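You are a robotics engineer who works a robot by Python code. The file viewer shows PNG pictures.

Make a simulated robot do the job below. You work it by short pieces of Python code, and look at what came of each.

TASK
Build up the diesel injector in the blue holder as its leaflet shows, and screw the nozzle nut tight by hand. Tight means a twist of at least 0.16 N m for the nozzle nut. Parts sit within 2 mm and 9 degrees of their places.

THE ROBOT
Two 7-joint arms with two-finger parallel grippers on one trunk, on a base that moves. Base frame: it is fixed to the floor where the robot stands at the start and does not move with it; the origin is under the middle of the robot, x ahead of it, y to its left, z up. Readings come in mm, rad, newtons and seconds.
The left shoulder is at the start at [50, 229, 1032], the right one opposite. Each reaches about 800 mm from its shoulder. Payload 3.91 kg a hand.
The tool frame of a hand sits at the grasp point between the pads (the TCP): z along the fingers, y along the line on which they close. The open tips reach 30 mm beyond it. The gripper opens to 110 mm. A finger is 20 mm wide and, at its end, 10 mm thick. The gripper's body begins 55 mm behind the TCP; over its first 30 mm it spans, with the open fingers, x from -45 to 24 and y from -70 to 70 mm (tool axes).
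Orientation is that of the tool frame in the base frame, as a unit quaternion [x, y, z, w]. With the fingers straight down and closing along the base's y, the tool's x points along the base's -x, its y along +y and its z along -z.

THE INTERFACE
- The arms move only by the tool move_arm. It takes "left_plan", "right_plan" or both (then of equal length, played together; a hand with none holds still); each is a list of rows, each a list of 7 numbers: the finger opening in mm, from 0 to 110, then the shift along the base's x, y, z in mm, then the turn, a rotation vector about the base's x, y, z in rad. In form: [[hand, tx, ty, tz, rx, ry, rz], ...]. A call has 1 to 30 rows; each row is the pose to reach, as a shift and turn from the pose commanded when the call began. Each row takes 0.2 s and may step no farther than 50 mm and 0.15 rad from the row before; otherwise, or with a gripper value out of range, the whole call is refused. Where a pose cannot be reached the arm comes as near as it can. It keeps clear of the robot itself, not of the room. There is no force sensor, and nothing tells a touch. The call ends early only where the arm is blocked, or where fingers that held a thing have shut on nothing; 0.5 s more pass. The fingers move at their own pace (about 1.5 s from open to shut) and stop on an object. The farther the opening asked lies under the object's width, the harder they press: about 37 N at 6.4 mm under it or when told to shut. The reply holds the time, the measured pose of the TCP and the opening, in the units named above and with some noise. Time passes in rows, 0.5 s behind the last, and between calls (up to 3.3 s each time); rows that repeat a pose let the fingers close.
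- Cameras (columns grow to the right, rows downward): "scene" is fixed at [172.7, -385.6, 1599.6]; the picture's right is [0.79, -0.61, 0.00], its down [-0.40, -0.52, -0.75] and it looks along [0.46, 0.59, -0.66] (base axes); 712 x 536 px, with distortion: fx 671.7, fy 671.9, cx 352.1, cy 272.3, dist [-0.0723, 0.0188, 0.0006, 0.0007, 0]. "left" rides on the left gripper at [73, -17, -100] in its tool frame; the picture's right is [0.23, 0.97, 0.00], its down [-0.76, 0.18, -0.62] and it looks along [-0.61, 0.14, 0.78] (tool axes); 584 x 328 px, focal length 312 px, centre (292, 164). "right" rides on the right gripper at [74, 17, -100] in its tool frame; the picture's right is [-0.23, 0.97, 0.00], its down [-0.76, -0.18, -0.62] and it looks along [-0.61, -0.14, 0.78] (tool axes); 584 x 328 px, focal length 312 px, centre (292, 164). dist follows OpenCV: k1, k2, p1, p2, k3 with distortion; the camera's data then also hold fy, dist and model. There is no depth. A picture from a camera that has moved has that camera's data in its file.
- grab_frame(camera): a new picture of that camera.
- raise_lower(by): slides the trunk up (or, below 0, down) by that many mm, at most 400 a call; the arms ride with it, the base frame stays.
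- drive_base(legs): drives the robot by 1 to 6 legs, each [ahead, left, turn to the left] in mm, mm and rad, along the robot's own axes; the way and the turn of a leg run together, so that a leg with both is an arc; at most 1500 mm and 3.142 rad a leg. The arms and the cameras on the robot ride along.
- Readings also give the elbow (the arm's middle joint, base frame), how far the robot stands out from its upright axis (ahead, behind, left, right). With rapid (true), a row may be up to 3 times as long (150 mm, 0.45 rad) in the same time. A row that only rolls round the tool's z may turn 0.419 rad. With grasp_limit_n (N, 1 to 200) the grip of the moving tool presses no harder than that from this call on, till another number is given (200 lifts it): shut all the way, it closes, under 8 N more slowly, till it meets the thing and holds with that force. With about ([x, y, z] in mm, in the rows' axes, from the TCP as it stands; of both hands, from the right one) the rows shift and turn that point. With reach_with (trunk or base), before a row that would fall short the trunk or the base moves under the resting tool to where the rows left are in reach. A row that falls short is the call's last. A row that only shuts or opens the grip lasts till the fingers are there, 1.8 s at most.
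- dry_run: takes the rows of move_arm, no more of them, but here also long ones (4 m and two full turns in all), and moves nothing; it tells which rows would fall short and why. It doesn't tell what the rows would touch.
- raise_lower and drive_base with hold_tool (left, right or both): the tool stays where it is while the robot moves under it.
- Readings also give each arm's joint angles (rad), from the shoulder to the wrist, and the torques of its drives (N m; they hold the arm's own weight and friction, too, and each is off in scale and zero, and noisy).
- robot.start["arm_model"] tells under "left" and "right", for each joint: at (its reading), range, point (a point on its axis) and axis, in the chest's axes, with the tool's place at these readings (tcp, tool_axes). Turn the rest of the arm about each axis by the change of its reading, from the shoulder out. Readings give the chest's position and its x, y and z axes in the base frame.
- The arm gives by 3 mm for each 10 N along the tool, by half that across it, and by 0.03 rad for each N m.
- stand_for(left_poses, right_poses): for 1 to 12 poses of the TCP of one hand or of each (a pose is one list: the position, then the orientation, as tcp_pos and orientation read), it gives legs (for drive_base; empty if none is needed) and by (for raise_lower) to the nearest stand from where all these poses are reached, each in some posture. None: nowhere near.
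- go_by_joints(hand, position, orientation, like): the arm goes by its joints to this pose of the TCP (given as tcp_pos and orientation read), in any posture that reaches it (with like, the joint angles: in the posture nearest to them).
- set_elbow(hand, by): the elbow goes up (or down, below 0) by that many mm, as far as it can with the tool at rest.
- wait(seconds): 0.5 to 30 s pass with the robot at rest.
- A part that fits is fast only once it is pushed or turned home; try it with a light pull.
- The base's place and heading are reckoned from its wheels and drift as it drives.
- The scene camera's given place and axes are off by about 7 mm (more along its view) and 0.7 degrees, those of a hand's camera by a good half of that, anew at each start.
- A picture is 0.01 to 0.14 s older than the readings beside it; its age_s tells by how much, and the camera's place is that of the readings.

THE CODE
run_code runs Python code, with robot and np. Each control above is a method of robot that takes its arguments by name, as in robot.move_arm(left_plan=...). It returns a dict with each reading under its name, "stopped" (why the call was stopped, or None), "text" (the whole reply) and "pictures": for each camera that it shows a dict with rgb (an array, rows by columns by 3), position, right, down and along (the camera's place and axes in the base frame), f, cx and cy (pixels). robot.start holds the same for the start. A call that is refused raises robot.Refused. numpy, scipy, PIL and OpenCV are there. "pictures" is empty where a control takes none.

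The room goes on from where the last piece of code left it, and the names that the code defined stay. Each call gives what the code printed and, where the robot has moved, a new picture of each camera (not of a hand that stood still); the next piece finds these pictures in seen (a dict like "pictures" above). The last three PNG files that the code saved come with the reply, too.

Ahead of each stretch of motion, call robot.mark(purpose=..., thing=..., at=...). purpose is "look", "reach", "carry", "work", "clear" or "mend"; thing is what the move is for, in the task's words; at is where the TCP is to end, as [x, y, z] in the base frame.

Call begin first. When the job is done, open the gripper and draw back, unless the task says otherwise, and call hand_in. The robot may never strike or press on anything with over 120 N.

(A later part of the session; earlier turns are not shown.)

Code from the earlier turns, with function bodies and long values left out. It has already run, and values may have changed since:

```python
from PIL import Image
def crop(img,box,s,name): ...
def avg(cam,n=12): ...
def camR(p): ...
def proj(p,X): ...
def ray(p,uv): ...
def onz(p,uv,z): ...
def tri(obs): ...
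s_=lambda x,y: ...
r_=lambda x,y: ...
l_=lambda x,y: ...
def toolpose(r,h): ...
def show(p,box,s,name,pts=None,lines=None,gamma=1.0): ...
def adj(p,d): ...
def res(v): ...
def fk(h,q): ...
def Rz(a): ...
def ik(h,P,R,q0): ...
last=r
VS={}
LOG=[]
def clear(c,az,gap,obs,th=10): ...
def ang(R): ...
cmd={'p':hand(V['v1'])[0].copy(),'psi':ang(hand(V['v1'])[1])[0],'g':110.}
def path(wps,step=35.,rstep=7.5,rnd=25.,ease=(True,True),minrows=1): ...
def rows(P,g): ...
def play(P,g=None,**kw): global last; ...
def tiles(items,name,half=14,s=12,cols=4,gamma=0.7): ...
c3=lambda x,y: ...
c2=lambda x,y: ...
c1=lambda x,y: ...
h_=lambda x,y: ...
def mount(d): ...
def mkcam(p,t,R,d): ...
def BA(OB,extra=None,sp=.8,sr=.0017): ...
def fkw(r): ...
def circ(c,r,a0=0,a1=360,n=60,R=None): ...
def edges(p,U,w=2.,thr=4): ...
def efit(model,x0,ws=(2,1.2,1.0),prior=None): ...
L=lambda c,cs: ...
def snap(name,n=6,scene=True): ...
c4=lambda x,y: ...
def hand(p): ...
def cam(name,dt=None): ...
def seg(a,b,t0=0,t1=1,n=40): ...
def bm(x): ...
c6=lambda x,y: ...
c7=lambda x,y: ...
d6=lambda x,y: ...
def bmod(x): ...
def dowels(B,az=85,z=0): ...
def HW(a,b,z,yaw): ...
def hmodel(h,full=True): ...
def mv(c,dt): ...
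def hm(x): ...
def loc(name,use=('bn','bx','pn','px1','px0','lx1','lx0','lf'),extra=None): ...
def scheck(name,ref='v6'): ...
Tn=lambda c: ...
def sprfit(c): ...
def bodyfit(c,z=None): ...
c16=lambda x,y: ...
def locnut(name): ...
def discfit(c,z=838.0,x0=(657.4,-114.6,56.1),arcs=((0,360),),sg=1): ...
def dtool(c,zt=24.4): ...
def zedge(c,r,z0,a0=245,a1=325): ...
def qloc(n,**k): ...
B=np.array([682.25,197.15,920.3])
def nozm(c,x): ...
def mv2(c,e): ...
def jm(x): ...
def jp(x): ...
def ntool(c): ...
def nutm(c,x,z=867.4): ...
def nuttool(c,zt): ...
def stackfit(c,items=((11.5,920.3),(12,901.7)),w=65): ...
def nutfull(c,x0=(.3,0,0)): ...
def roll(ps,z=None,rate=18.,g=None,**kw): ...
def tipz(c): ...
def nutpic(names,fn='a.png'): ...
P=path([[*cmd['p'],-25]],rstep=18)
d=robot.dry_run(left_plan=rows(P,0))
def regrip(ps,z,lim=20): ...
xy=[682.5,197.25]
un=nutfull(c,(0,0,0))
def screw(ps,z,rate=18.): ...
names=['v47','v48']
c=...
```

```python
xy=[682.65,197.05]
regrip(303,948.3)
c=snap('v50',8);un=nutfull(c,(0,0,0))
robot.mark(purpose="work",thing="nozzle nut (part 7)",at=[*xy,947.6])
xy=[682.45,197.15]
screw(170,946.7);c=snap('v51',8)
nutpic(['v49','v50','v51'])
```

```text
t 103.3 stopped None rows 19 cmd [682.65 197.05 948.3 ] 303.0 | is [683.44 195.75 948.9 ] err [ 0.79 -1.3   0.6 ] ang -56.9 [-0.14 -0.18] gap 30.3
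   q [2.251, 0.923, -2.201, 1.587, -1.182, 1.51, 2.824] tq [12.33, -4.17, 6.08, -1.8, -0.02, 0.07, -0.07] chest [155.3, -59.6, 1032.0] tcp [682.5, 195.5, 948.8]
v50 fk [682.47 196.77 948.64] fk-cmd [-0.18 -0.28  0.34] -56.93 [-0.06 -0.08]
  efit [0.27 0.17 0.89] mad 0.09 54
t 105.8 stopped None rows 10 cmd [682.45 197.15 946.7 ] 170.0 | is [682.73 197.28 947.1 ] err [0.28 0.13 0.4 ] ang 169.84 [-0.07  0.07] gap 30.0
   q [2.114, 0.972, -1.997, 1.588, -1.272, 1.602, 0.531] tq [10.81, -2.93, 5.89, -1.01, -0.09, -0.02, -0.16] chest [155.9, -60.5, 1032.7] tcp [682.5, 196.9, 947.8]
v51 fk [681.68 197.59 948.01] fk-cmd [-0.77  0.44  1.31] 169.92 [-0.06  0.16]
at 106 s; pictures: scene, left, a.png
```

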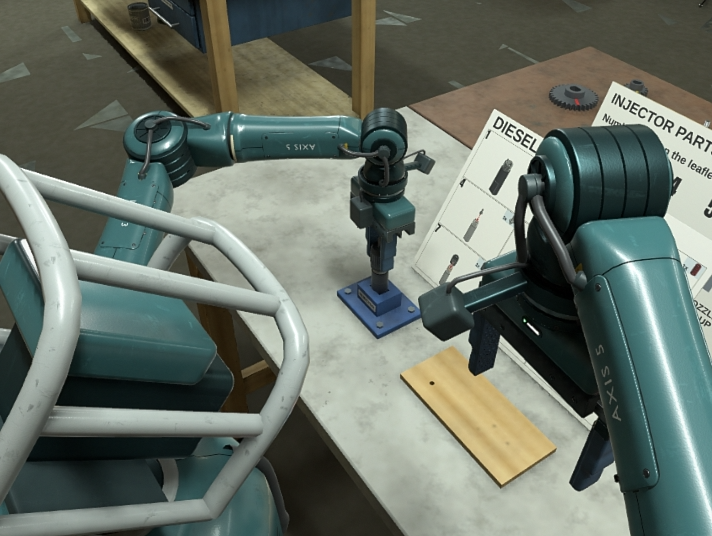

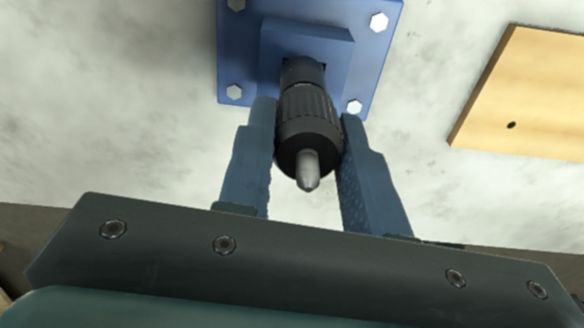

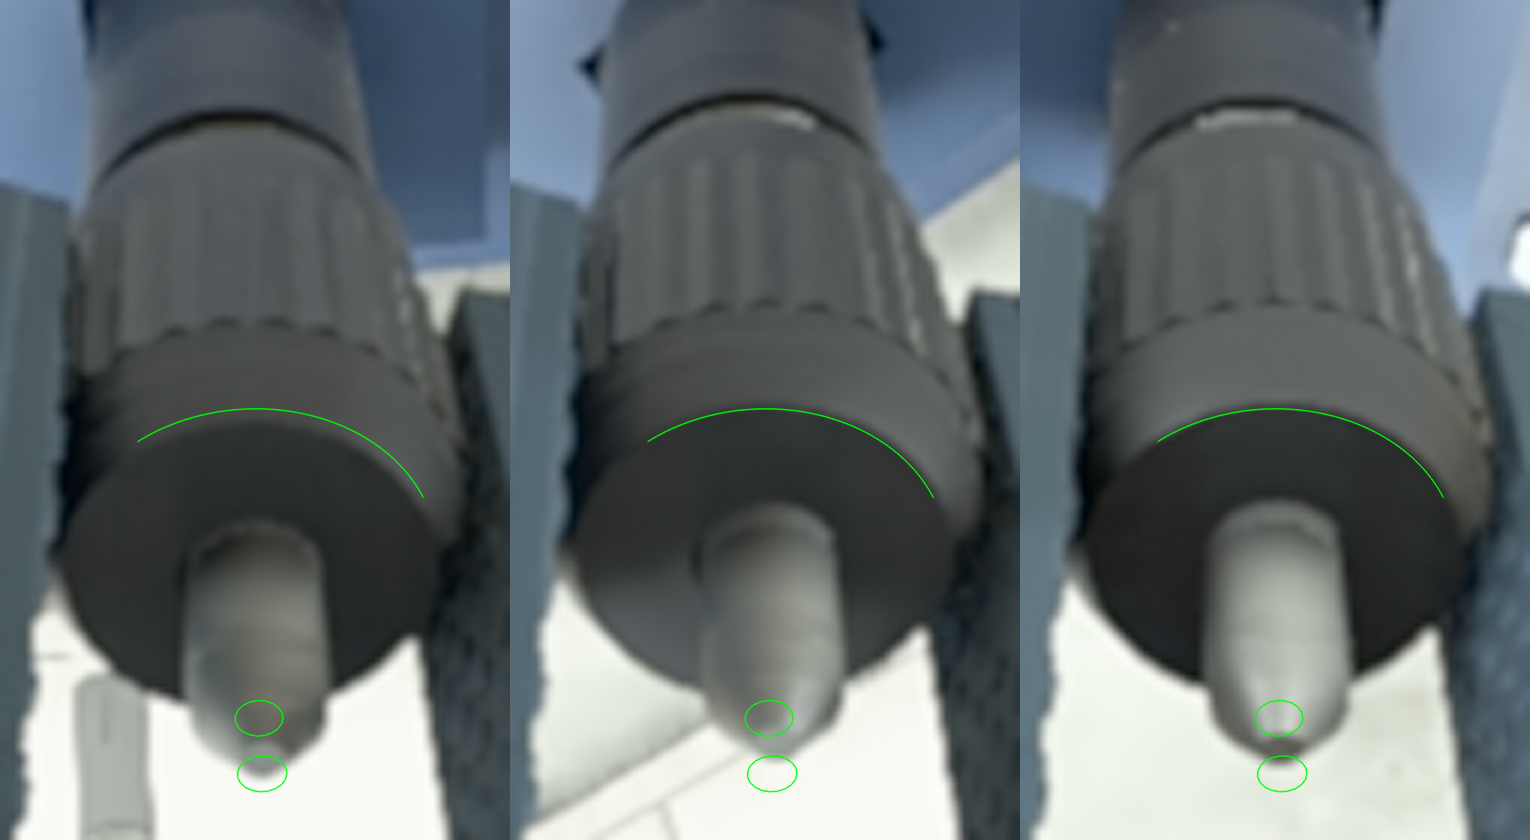

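```python
screw(70,946.3);c=snap('v52',8);names=['v51','v52']
if last['left_joint torques'][6]>-0.25:
    screw(-25,945.9);c=snap('v53',8);names.append('v53')
nutpic(names)
```

```text
t 107.7 stopped None rows 8 cmd [682.45 197.15 946.3 ] 70.0 | is [682.97 197.68 946.3 ] err [ 0.52  0.53 -0.  ] ang 70.03 [ 0.22 -0.04] gap 30.0
   q [2.033, 0.988, -1.881, 1.588, -1.323, 1.649, -1.196] tq [11.81, -3.14, 6.33, -0.93, 0.16, 0.18, -0.15] chest [156.1, -60.4, 1032.4] tcp [682.3, 197.3, 947.9]
v52 fk [682.34 197.54 947.99] fk-cmd [-0.11  0.39  1.69] 70.15 [ 0.13 -0.04]
t 109.6 stopped None rows 8 cmd [682.45 197.15 945.9 ] -25.0 | is [683.7  195.73 947.  ] err [ 1.25 -1.42  1.1 ] ang -25.11 [ 0.05 -0.24] gap 30.0
   q [1.972, 0.998, -1.792, 1.59, -1.358, 1.682, -2.848] tq [10.59, -2.32, 5.92, -0.45, 0.23, 0.18, -0.21] chest [154.6, -59.7, 1031.4] tcp [682.4, 196.8, 947.4]
v53 fk [682.51 197.15 948.72] fk-cmd [ 0.06 -0.    2.82] -25.06 [ 0.05 -0.29]
at 110 s; pictures: scene, left, a.png
```

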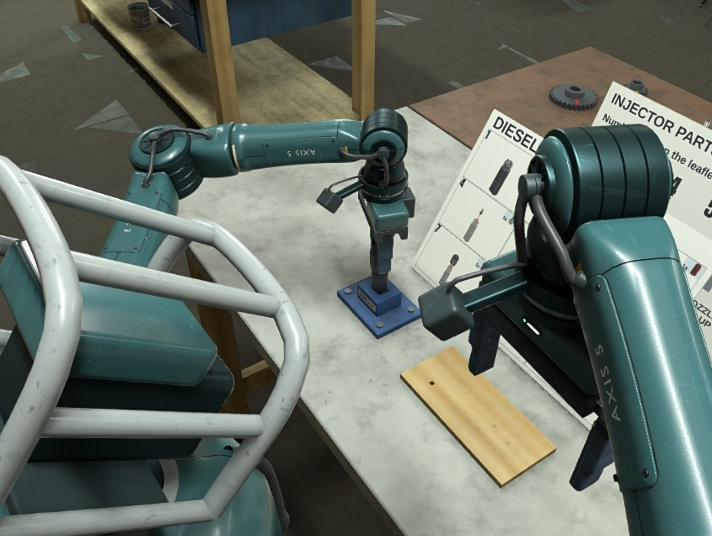

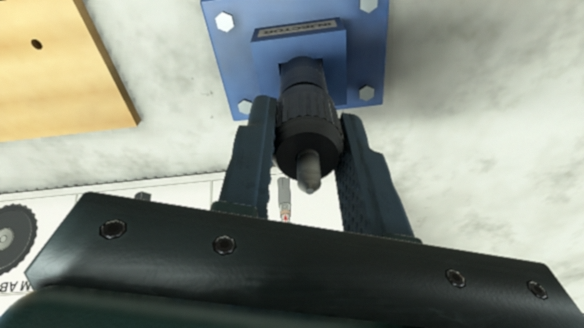

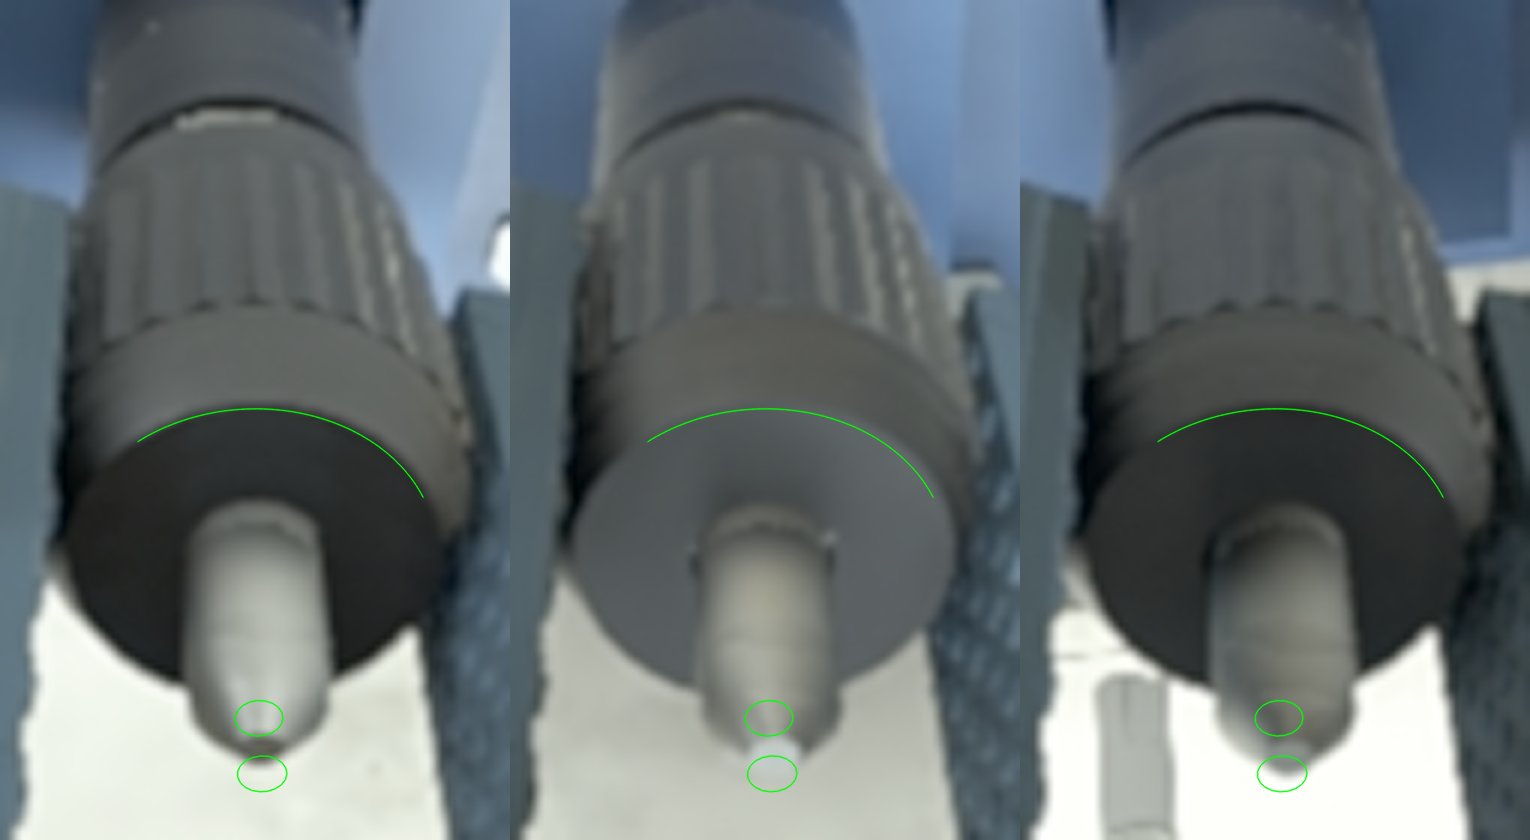

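```python
xy=[682.55,197.15]
regrip(265,947.2)
c=snap('v54',8);un=nutfull(c,(0,0,0))
robot.mark(purpose="work",thing="nozzle nut (part 7)",at=[*xy,947])
xy=[682.45,197.15]
screw(185,946.2,rate=12);c=snap('v55',8)
nutpic(['v53','v54','v55'])
print('free j7 torque',np.mean([l[1]['left_joint torques'][6] for l in LOG[:42]]),np.std([l[1]['left_joint torques'][6] for l in LOG[:42]]))
```

```text
t 114.1 stopped None rows 17 cmd [682.55 197.15 947.2 ] 265.0 | is [682.87 197.7  947.44] err [0.32 0.55 0.24] ang -95.04 [-0.22 -0.28] gap 30.5
   q [2.208, 0.948, -2.131, 1.593, -1.216, 1.539, 2.173] tq [11.99, -4.22, 5.76, -1.92, 0.12, 0.64, -0.1] chest [156.6, -60.2, 1032.7] tcp [681.9, 195.7, 948.5]
v54 fk [681.65 197.5  948.75] fk-cmd [-0.9   0.35  1.55] -94.96 [-0.27 -0.25]
  efit [ 1.27 -0.56 -0.84] mad 0.08 37
t 116.3 stopped None rows 9 cmd [682.45 197.15 946.2 ] 185.0 | is [683.15 196.95 947.49] err [ 0.7  -0.2   1.29] ang -175.36 [0.14 0.04] gap 30.5
   q [2.135, 0.967, -2.023, 1.59, -1.264, 1.592, 0.789] tq [10.24, -3.35, 5.66, -0.89, 0.2, 0.21, -0.19] chest [155.9, -59.4, 1031.8] tcp [682.0, 195.7, 948.1]
v55 fk [681.73 197.62 949.21] fk-cmd [-0.72  0.47  3.01] -175.22 [ 0.1  -0.06]
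free j7 torque -0.10952380952380951 0.03638107703793154
at 116 s; pictures: scene, left, a.png
```

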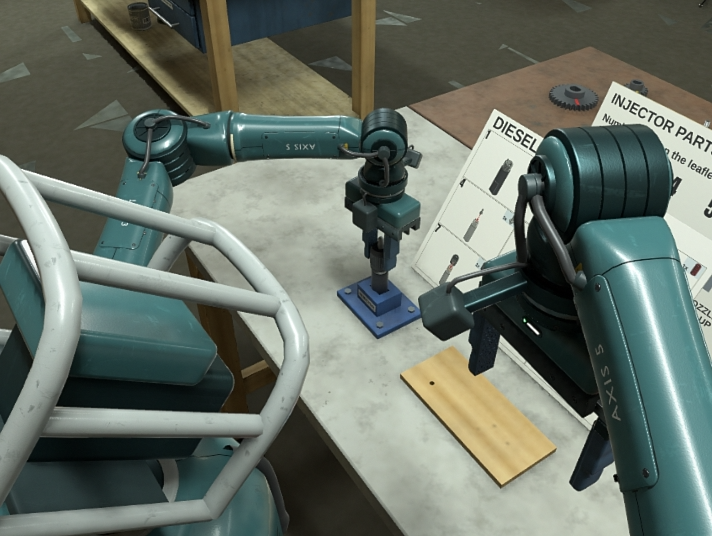

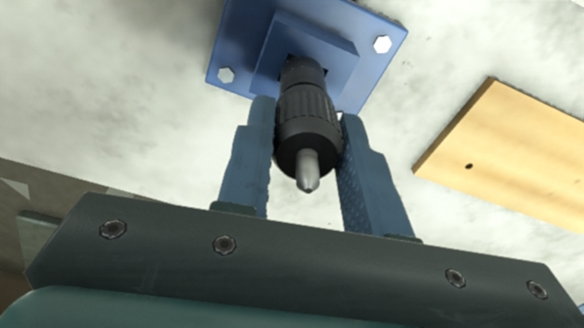

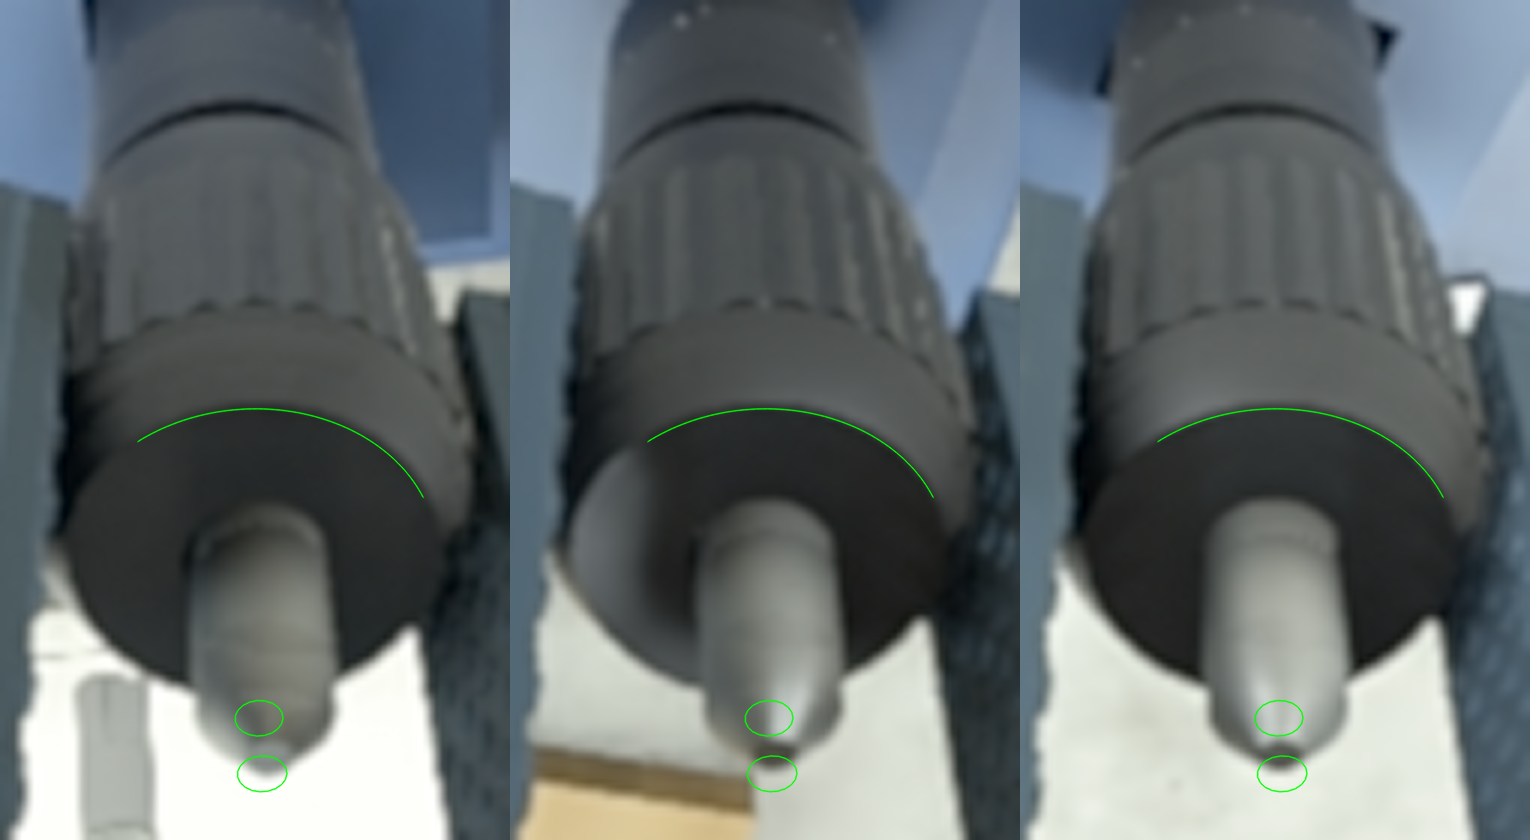

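```python
screw(115,946.2,rate=12);c=snap('v56',8)
nutpic(['v54','v55','v56'])
```

```text
t 118.3 stopped None rows 8 cmd [682.45 197.15 946.2 ] 115.0 | is [683.26 197.16 947.53] err [0.81 0.01 1.33] ang 114.89 [ 0.25 -0.15] gap 30.5
   q [2.079, 0.981, -1.944, 1.593, -1.3, 1.621, -0.419] tq [10.48, -3.23, 5.91, -0.61, 0.22, 0.2, -0.19] chest [156.6, -59.8, 1033.0] tcp [682.3, 196.0, 948.0]
v56 fk [682.01 197.19 948.32] fk-cmd [-0.44  0.04  2.12] 114.88 [ 0.14 -0.26]
at 118 s; pictures: scene, left, a.png
```

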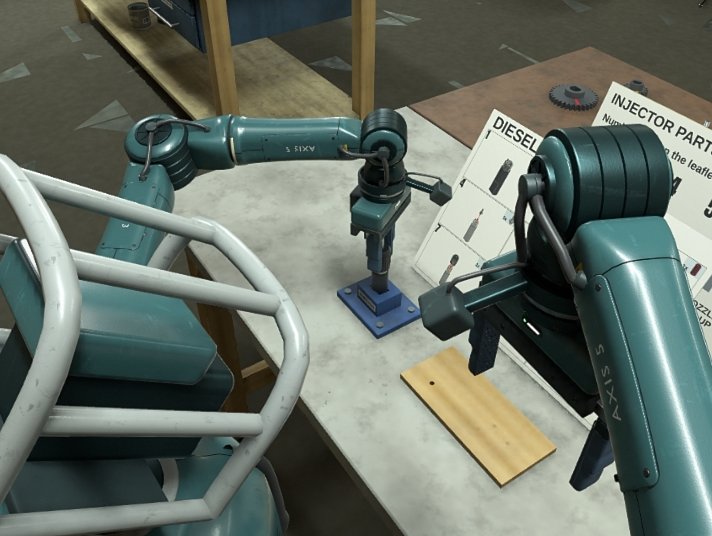

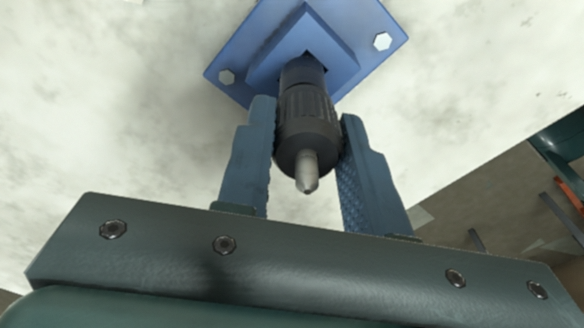

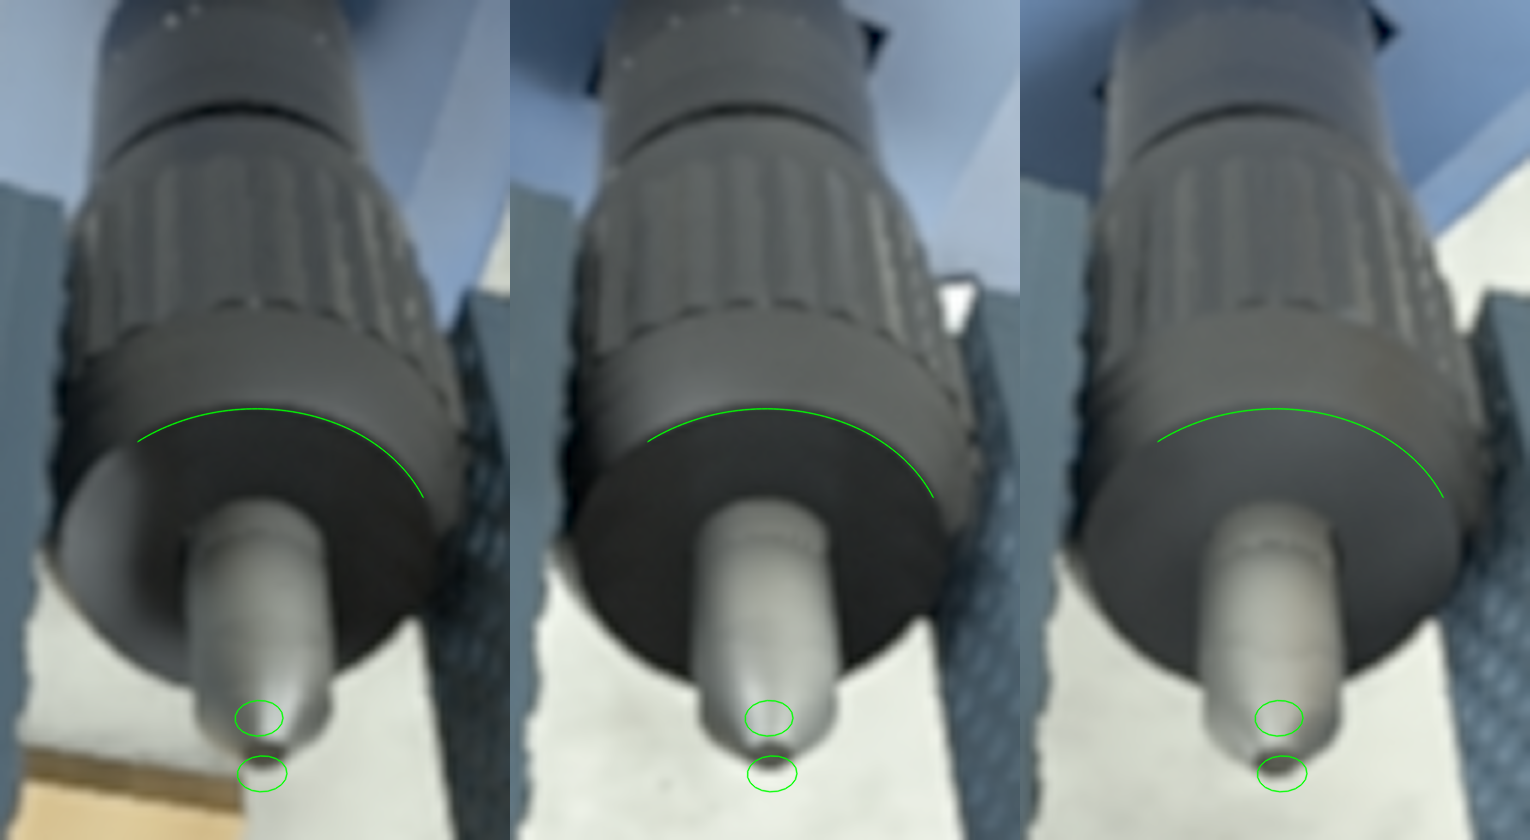

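```python
screw(45,946.0,rate=12);c=snap('v57',8);names=['v56','v57']
if last['left_joint torques'][6]>-0.3:
    screw(-25,945.8,rate=12);c=snap('v58',8);names.append('v58')
nutpic(names)
```

```text
t 120.3 stopped None rows 8 cmd [682.45 197.15 946.  ] 45.0 | is [682.99 196.15 946.6 ] err [ 0.54 -1.    0.6 ] ang 44.78 [ 0.05 -0.21] gap 30.5
   q [2.025, 0.993, -1.868, 1.593, -1.33, 1.651, -1.637] tq [11.67, -2.42, 6.59, -1.04, 0.16, 0.15, -0.19] chest [156.7, -59.8, 1032.8] tcp [682.7, 196.0, 947.7]
v57 fk [681.99 197.65 947.98] fk-cmd [-0.46  0.5   1.98] 44.71 [ 0.06 -0.27]
t 122.1 stopped None rows 8 cmd [682.45 197.15 945.8 ] -25.0 | is [682.24 197.21 946.97] err [-0.21  0.06  1.17] ang -25.0 [-0.1  -0.19] gap 30.5
   q [1.974, 1.0, -1.801, 1.592, -1.354, 1.674, -2.848] tq [10.41, -2.19, 5.93, -0.77, 0.07, 0.14, -0.15] chest [155.1, -59.5, 1033.4] tcp [683.7, 195.9, 946.1]
v58 fk [682.2  197.22 946.58] fk-cmd [-0.25  0.07  0.78] -24.99 [-0.14 -0.18]
at 122 s; pictures: scene, left, a.png
```

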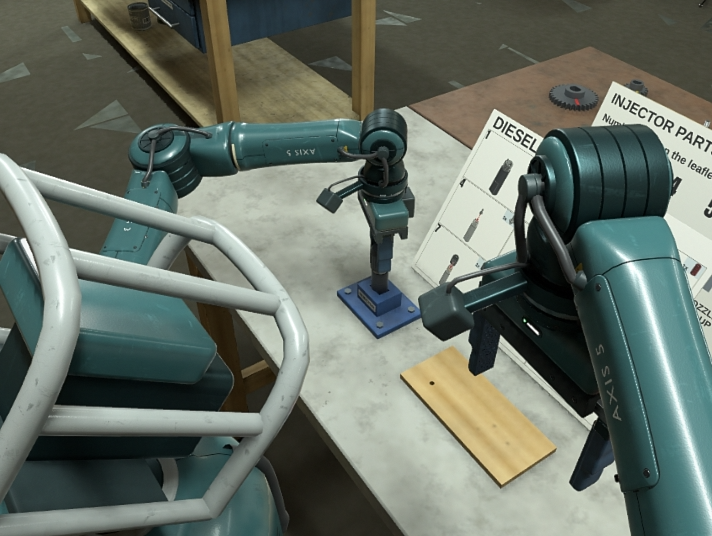

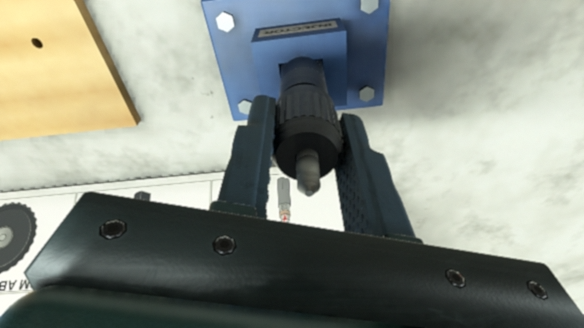

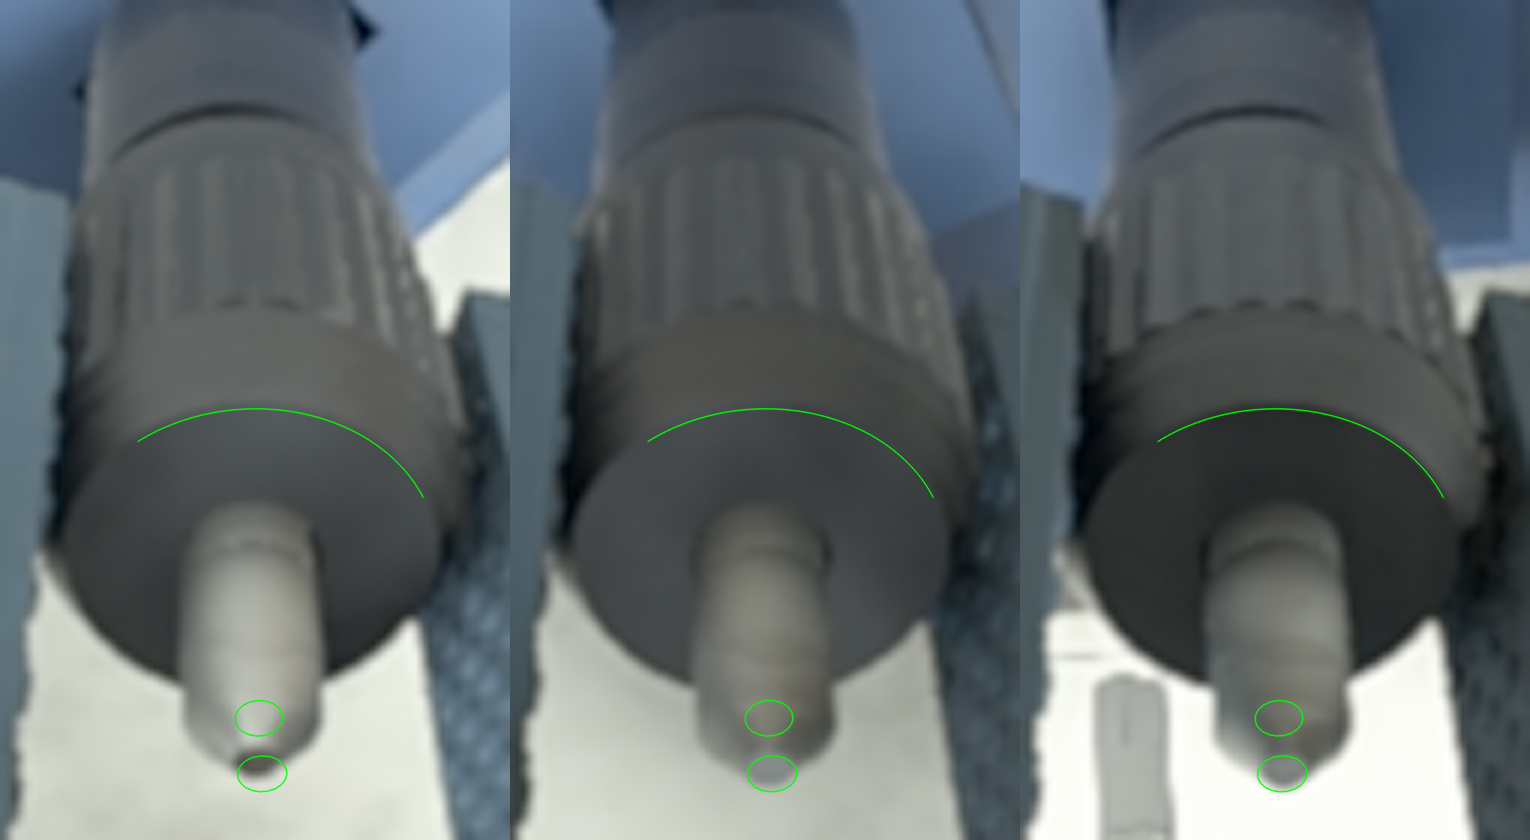

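```python
xy=[682.55,197.15]
regrip(303,946.0)
c=snap('v59',8)
robot.mark(purpose="work",thing="nozzle nut (part 7)",at=[*xy,945.5])
xy=[682.45,197.15]
names=['v59']
for i,(ps,z) in enumerate(((140,944.7),(-25,944.1))):
    screw(ps,z,rate=16);snap(f'v6{i}',8);names.append(f'v6{i}')
    if last['left_joint torques'][6]<-0.27: break
nutpic(names)
```

```text
t 127.4 stopped None rows 19 cmd [682.55 197.15 946.  ] 303.0 | is [681.7  197.09 946.2 ] err [-0.85 -0.06  0.2 ] ang -56.98 [-0.02 -0.08] gap 31.1
   q [2.243, 0.932, -2.194, 1.595, -1.192, 1.51, 2.829] tq [12.15, -4.02, 6.42, -1.82, 0.16, 0.06, -0.09] chest [155.3, -59.3, 1033.3] tcp [681.8, 195.1, 947.6]
v59 fk [681.37 197.96 945.77] fk-cmd [-1.18  0.81 -0.23] -56.85 [-0.01 -0.07]
t 131.2 stopped None rows 13 cmd [682.45 197.15 944.7 ] 140.0 | is [683.34 198.15 945.41] err [0.89 1.   0.71] ang 139.98 [0.1 0.3] gap 30.6
   q [2.103, 0.974, -1.988, 1.59, -1.279, 1.606, 0.012] tq [13.42, -3.68, 7.6, -1.64, -0.02, -0.1, -0.15] chest [156.4, -59.2, 1032.2] tcp [681.9, 195.4, 947.1]
v60 fk [681.22 197.88 945.75] fk-cmd [-1.23  0.73  1.05] 140.04 [0.14 0.34]
t 134.2 stopped None rows 13 cmd [682.45 197.15 944.1 ] -25.0 | is [683.59 196.63 946.32] err [ 1.14 -0.52  2.22] ang -24.9 [-0.11 -0.38] gap 30.7
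   q [1.977, 1.002, -1.806, 1.597, -1.354, 1.669, -2.845] tq [11.17, -2.26, 6.48, -0.52, 0.27, 0.27, -0.27] chest [155.1, -60.2, 1032.7] tcp [682.4, 196.7, 947.1]
v61 fk [681.75 197.05 945.92] fk-cmd [-0.7  -0.1   1.82] -24.93 [-0.16 -0.32]
at 134 s; pictures: scene, a.png
```

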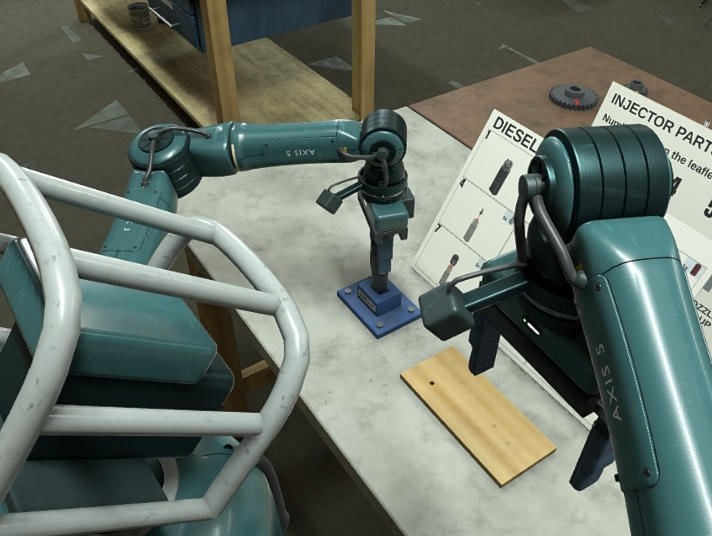

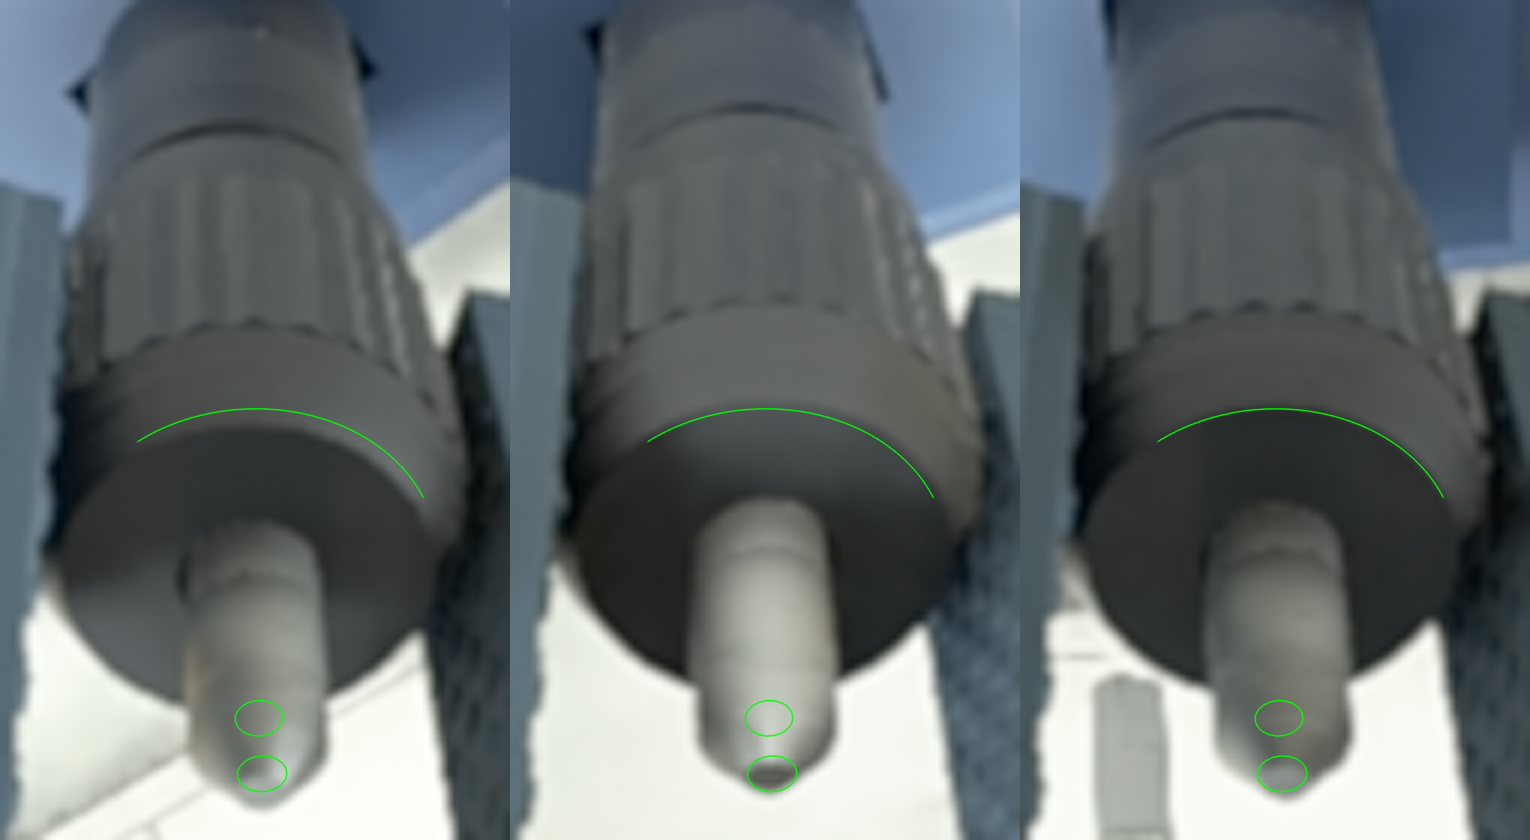

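```python
z=cmd['p'][2]
play([[*xy,z,p] for p in (-25.3,-26,-27,-28,-29)],0,grasp_limit_n=36)
snap('v62',8);nutpic(['v60','v61','v62'])
```

```text
t 135.8 stopped None rows 5 cmd [682.45 197.15 944.1 ] -29.0 | is [682.52 196.35 946.19] err [ 0.07 -0.8   2.09] ang -28.66 [ 0.08 -0.09] gap 29.4
   q [1.972, 0.998, -1.801, 1.59, -1.354, 1.677, -2.911] tq [10.8, -2.64, 6.16, -0.01, 0.05, -0.08, -0.36] chest [154.9, -60.3, 1032.8] tcp [682.1, 196.8, 947.1]
v62 fk [682.07 197.27 945.92] fk-cmd [-0.38  0.12  1.82] -28.59 [0.01 0.04]
at 136 s; pictures: scene, left, a.png
```

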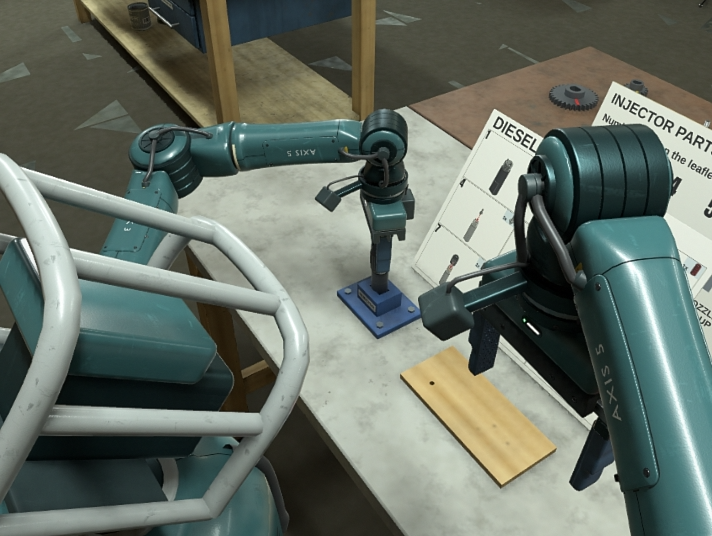

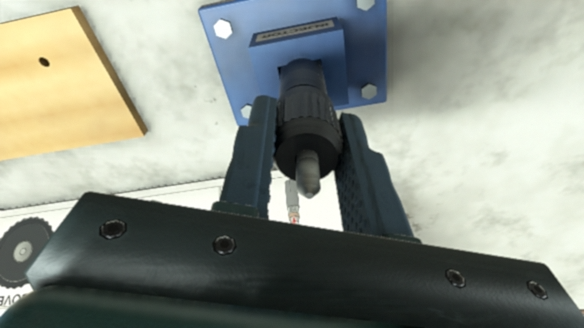

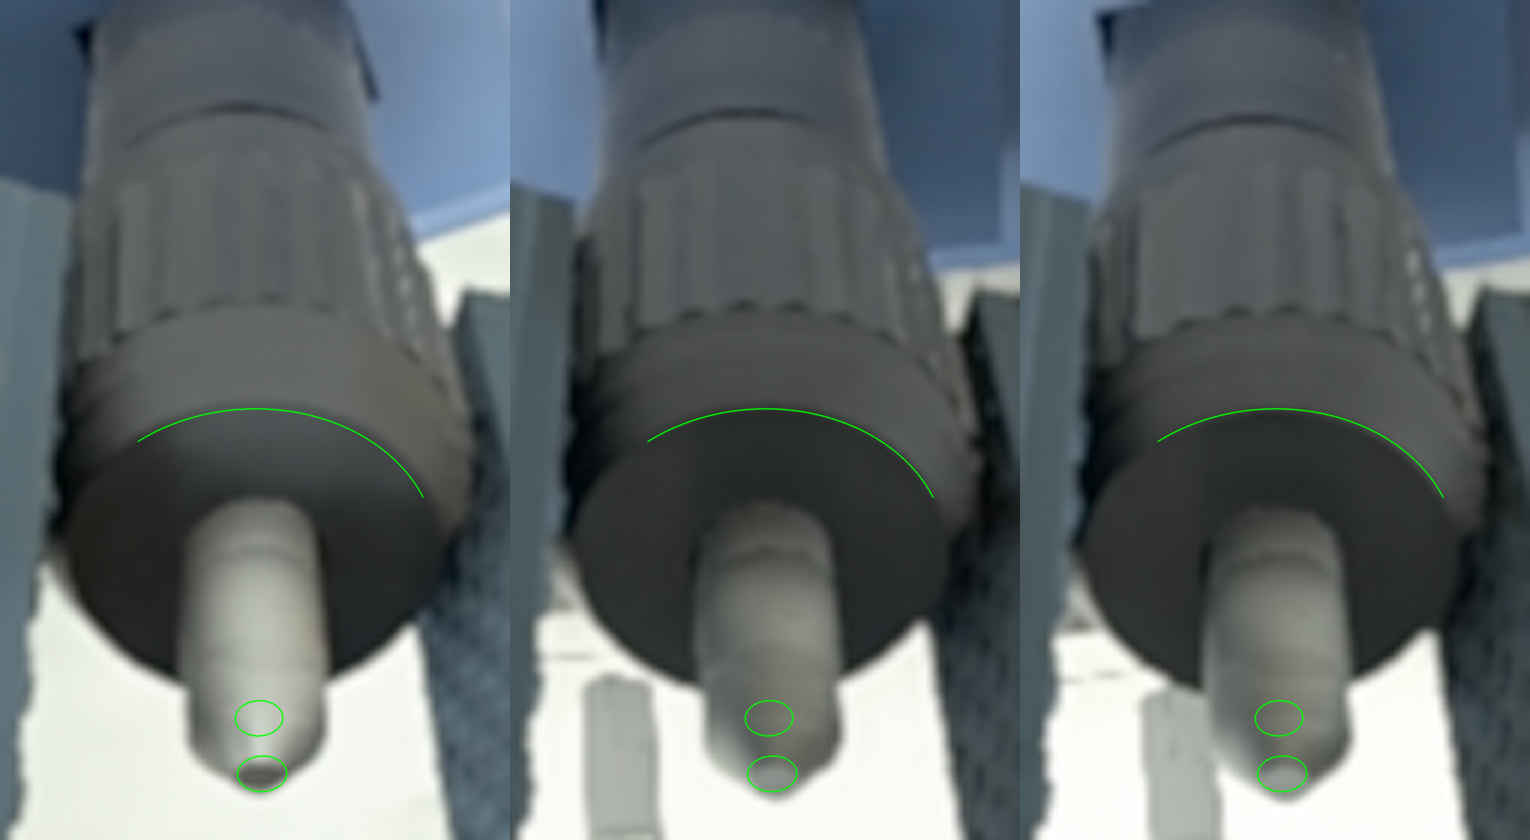

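```python
P=np.array([[*xy,z,p] for p in (-30,-31,-32,-33)]);print(robot.dry_run(left_plan=rows(P,0))['text'])
play(P,0)
snap('v63',8);nutpic(['v61','v62','v63'])
```

```text
every row is in reach
t 136.9 stopped None rows 4 cmd [682.45 197.15 944.1 ] -33.0 | is [683.15 196.92 946.99] err [ 0.7  -0.23  2.89] ang -31.66 [-0.13 -0.03] gap 29.5
   q [1.967, 1.0, -1.794, 1.59, -1.356, 1.677, -2.965] tq [10.0, -2.39, 5.76, 0.05, 0.01, -0.01, -0.87] chest [154.7, -60.5, 1032.8] tcp [682.2, 196.8, 947.1]
v63 fk [682.33 197.35 945.86] fk-cmd [-0.12  0.2   1.76] -31.65 [-0.15 -0.05]
at 137 s; pictures: scene, left, a.png
```

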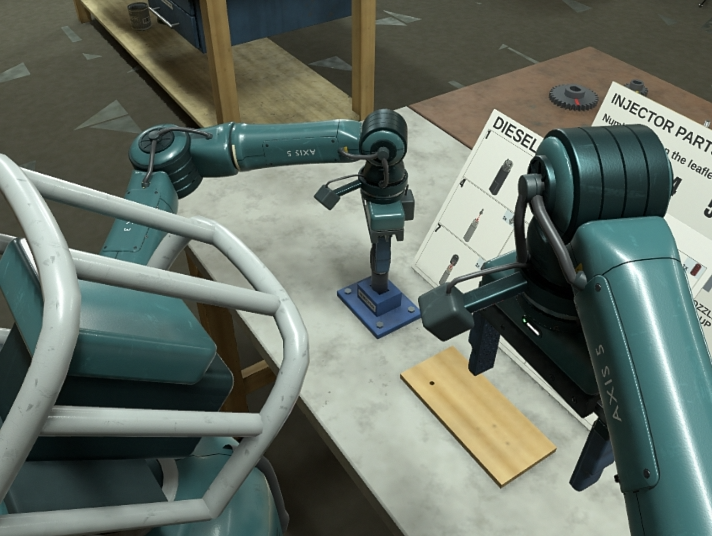

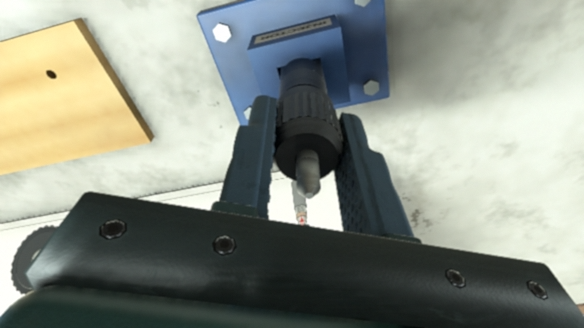

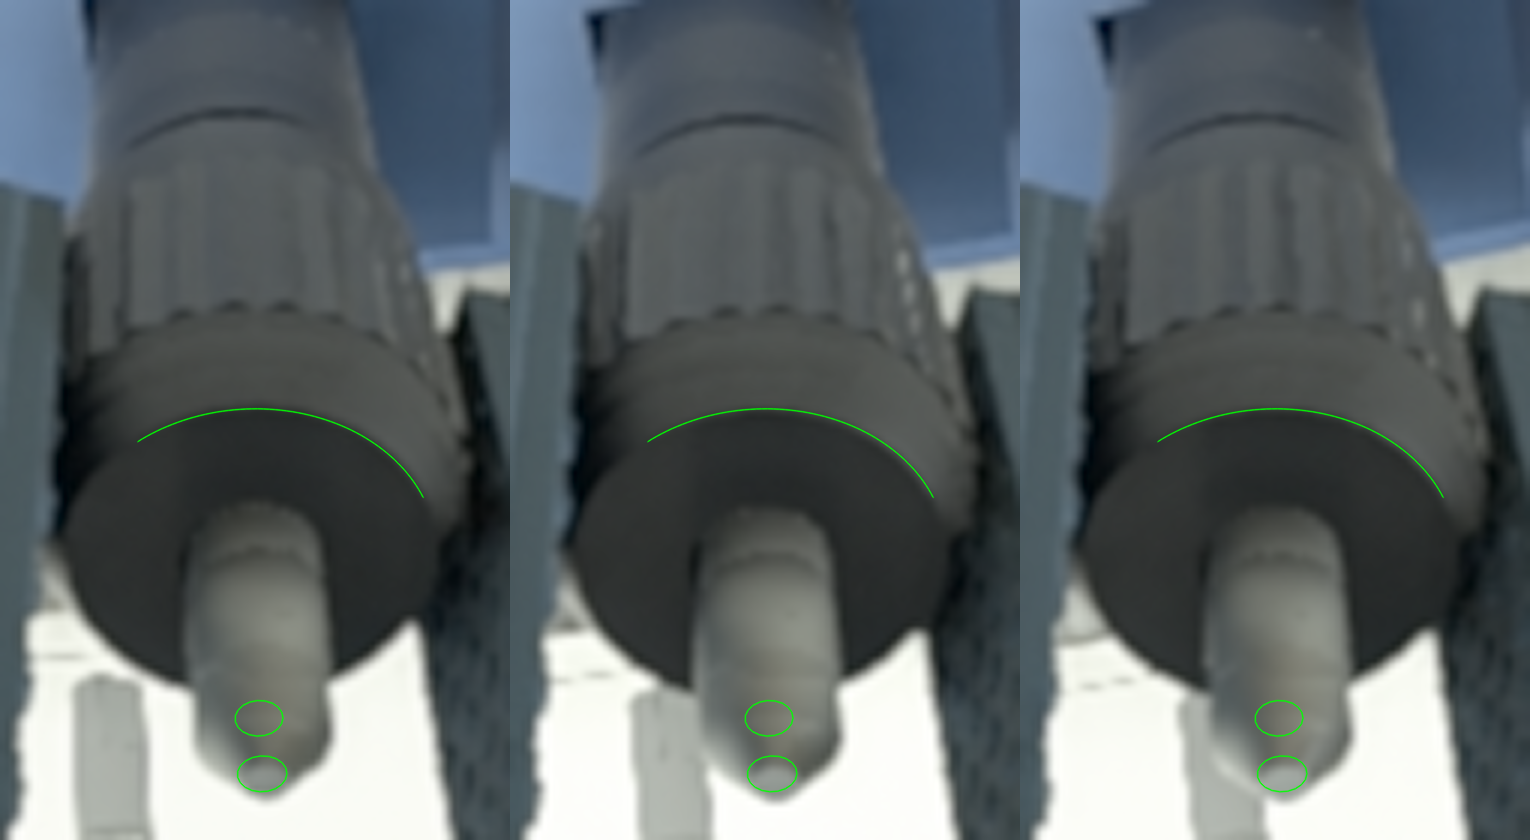

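```python
robot.mark(purpose="clear",thing="nozzle nut (part 7)",at=[625,215,1065])
sv=dict(cmd);cmd['p']=np.array([*xy,945.5]);cmd['psi']=-31.8
P=path([[*xy,1035,-28],[625,215,1065,-20]],step=28,rnd=22);cmd.update(sv)
P=np.vstack([[[*xy,z,-33]],P]);print(robot.dry_run(left_plan=rows(P,60))['text'])
play(P,[46]+[70]*(len(P)-1))
c=snap('v64',10)
show(c,(210,40,400,190),7,'a.png',lines=L(c,[circ([*B[:2],967.3],1.5),circ([*B[:2],945.5],12.85)]),gamma=.7)
a=show(VS['v36'],(350,225,415,305),10,None,gamma=.7);b=show(VS['v64'],(350,225,415,305),10,None,gamma=.7)
Image.fromarray(np.hstack([a,b])).save('b.png')
```

```text
every row is in reach
t 139.6 stopped None rows 9 cmd [ 625.  215. 1065.] -20.0 | is [ 626.32  215.8  1064.64] err [ 1.32  0.8  -0.36] ang -20.38 [ 0.19 -0.06] gap 69.8
   q [2.217, 1.047, -1.714, 1.627, -1.216, 1.967, -2.719] tq [10.41, -4.61, 5.92, -1.42, 0.12, 0.13, -0.14] chest [155.0, -60.3, 1032.7] tcp [625.3, 214.9, 1066.9]
v64 fk [ 624.77  215.6  1065.5 ] fk-cmd [-0.23  0.6   0.5 ] -20.4 [ 0.17 -0.05]
at 140 s; pictures: scene, left, a.png, b.png
```

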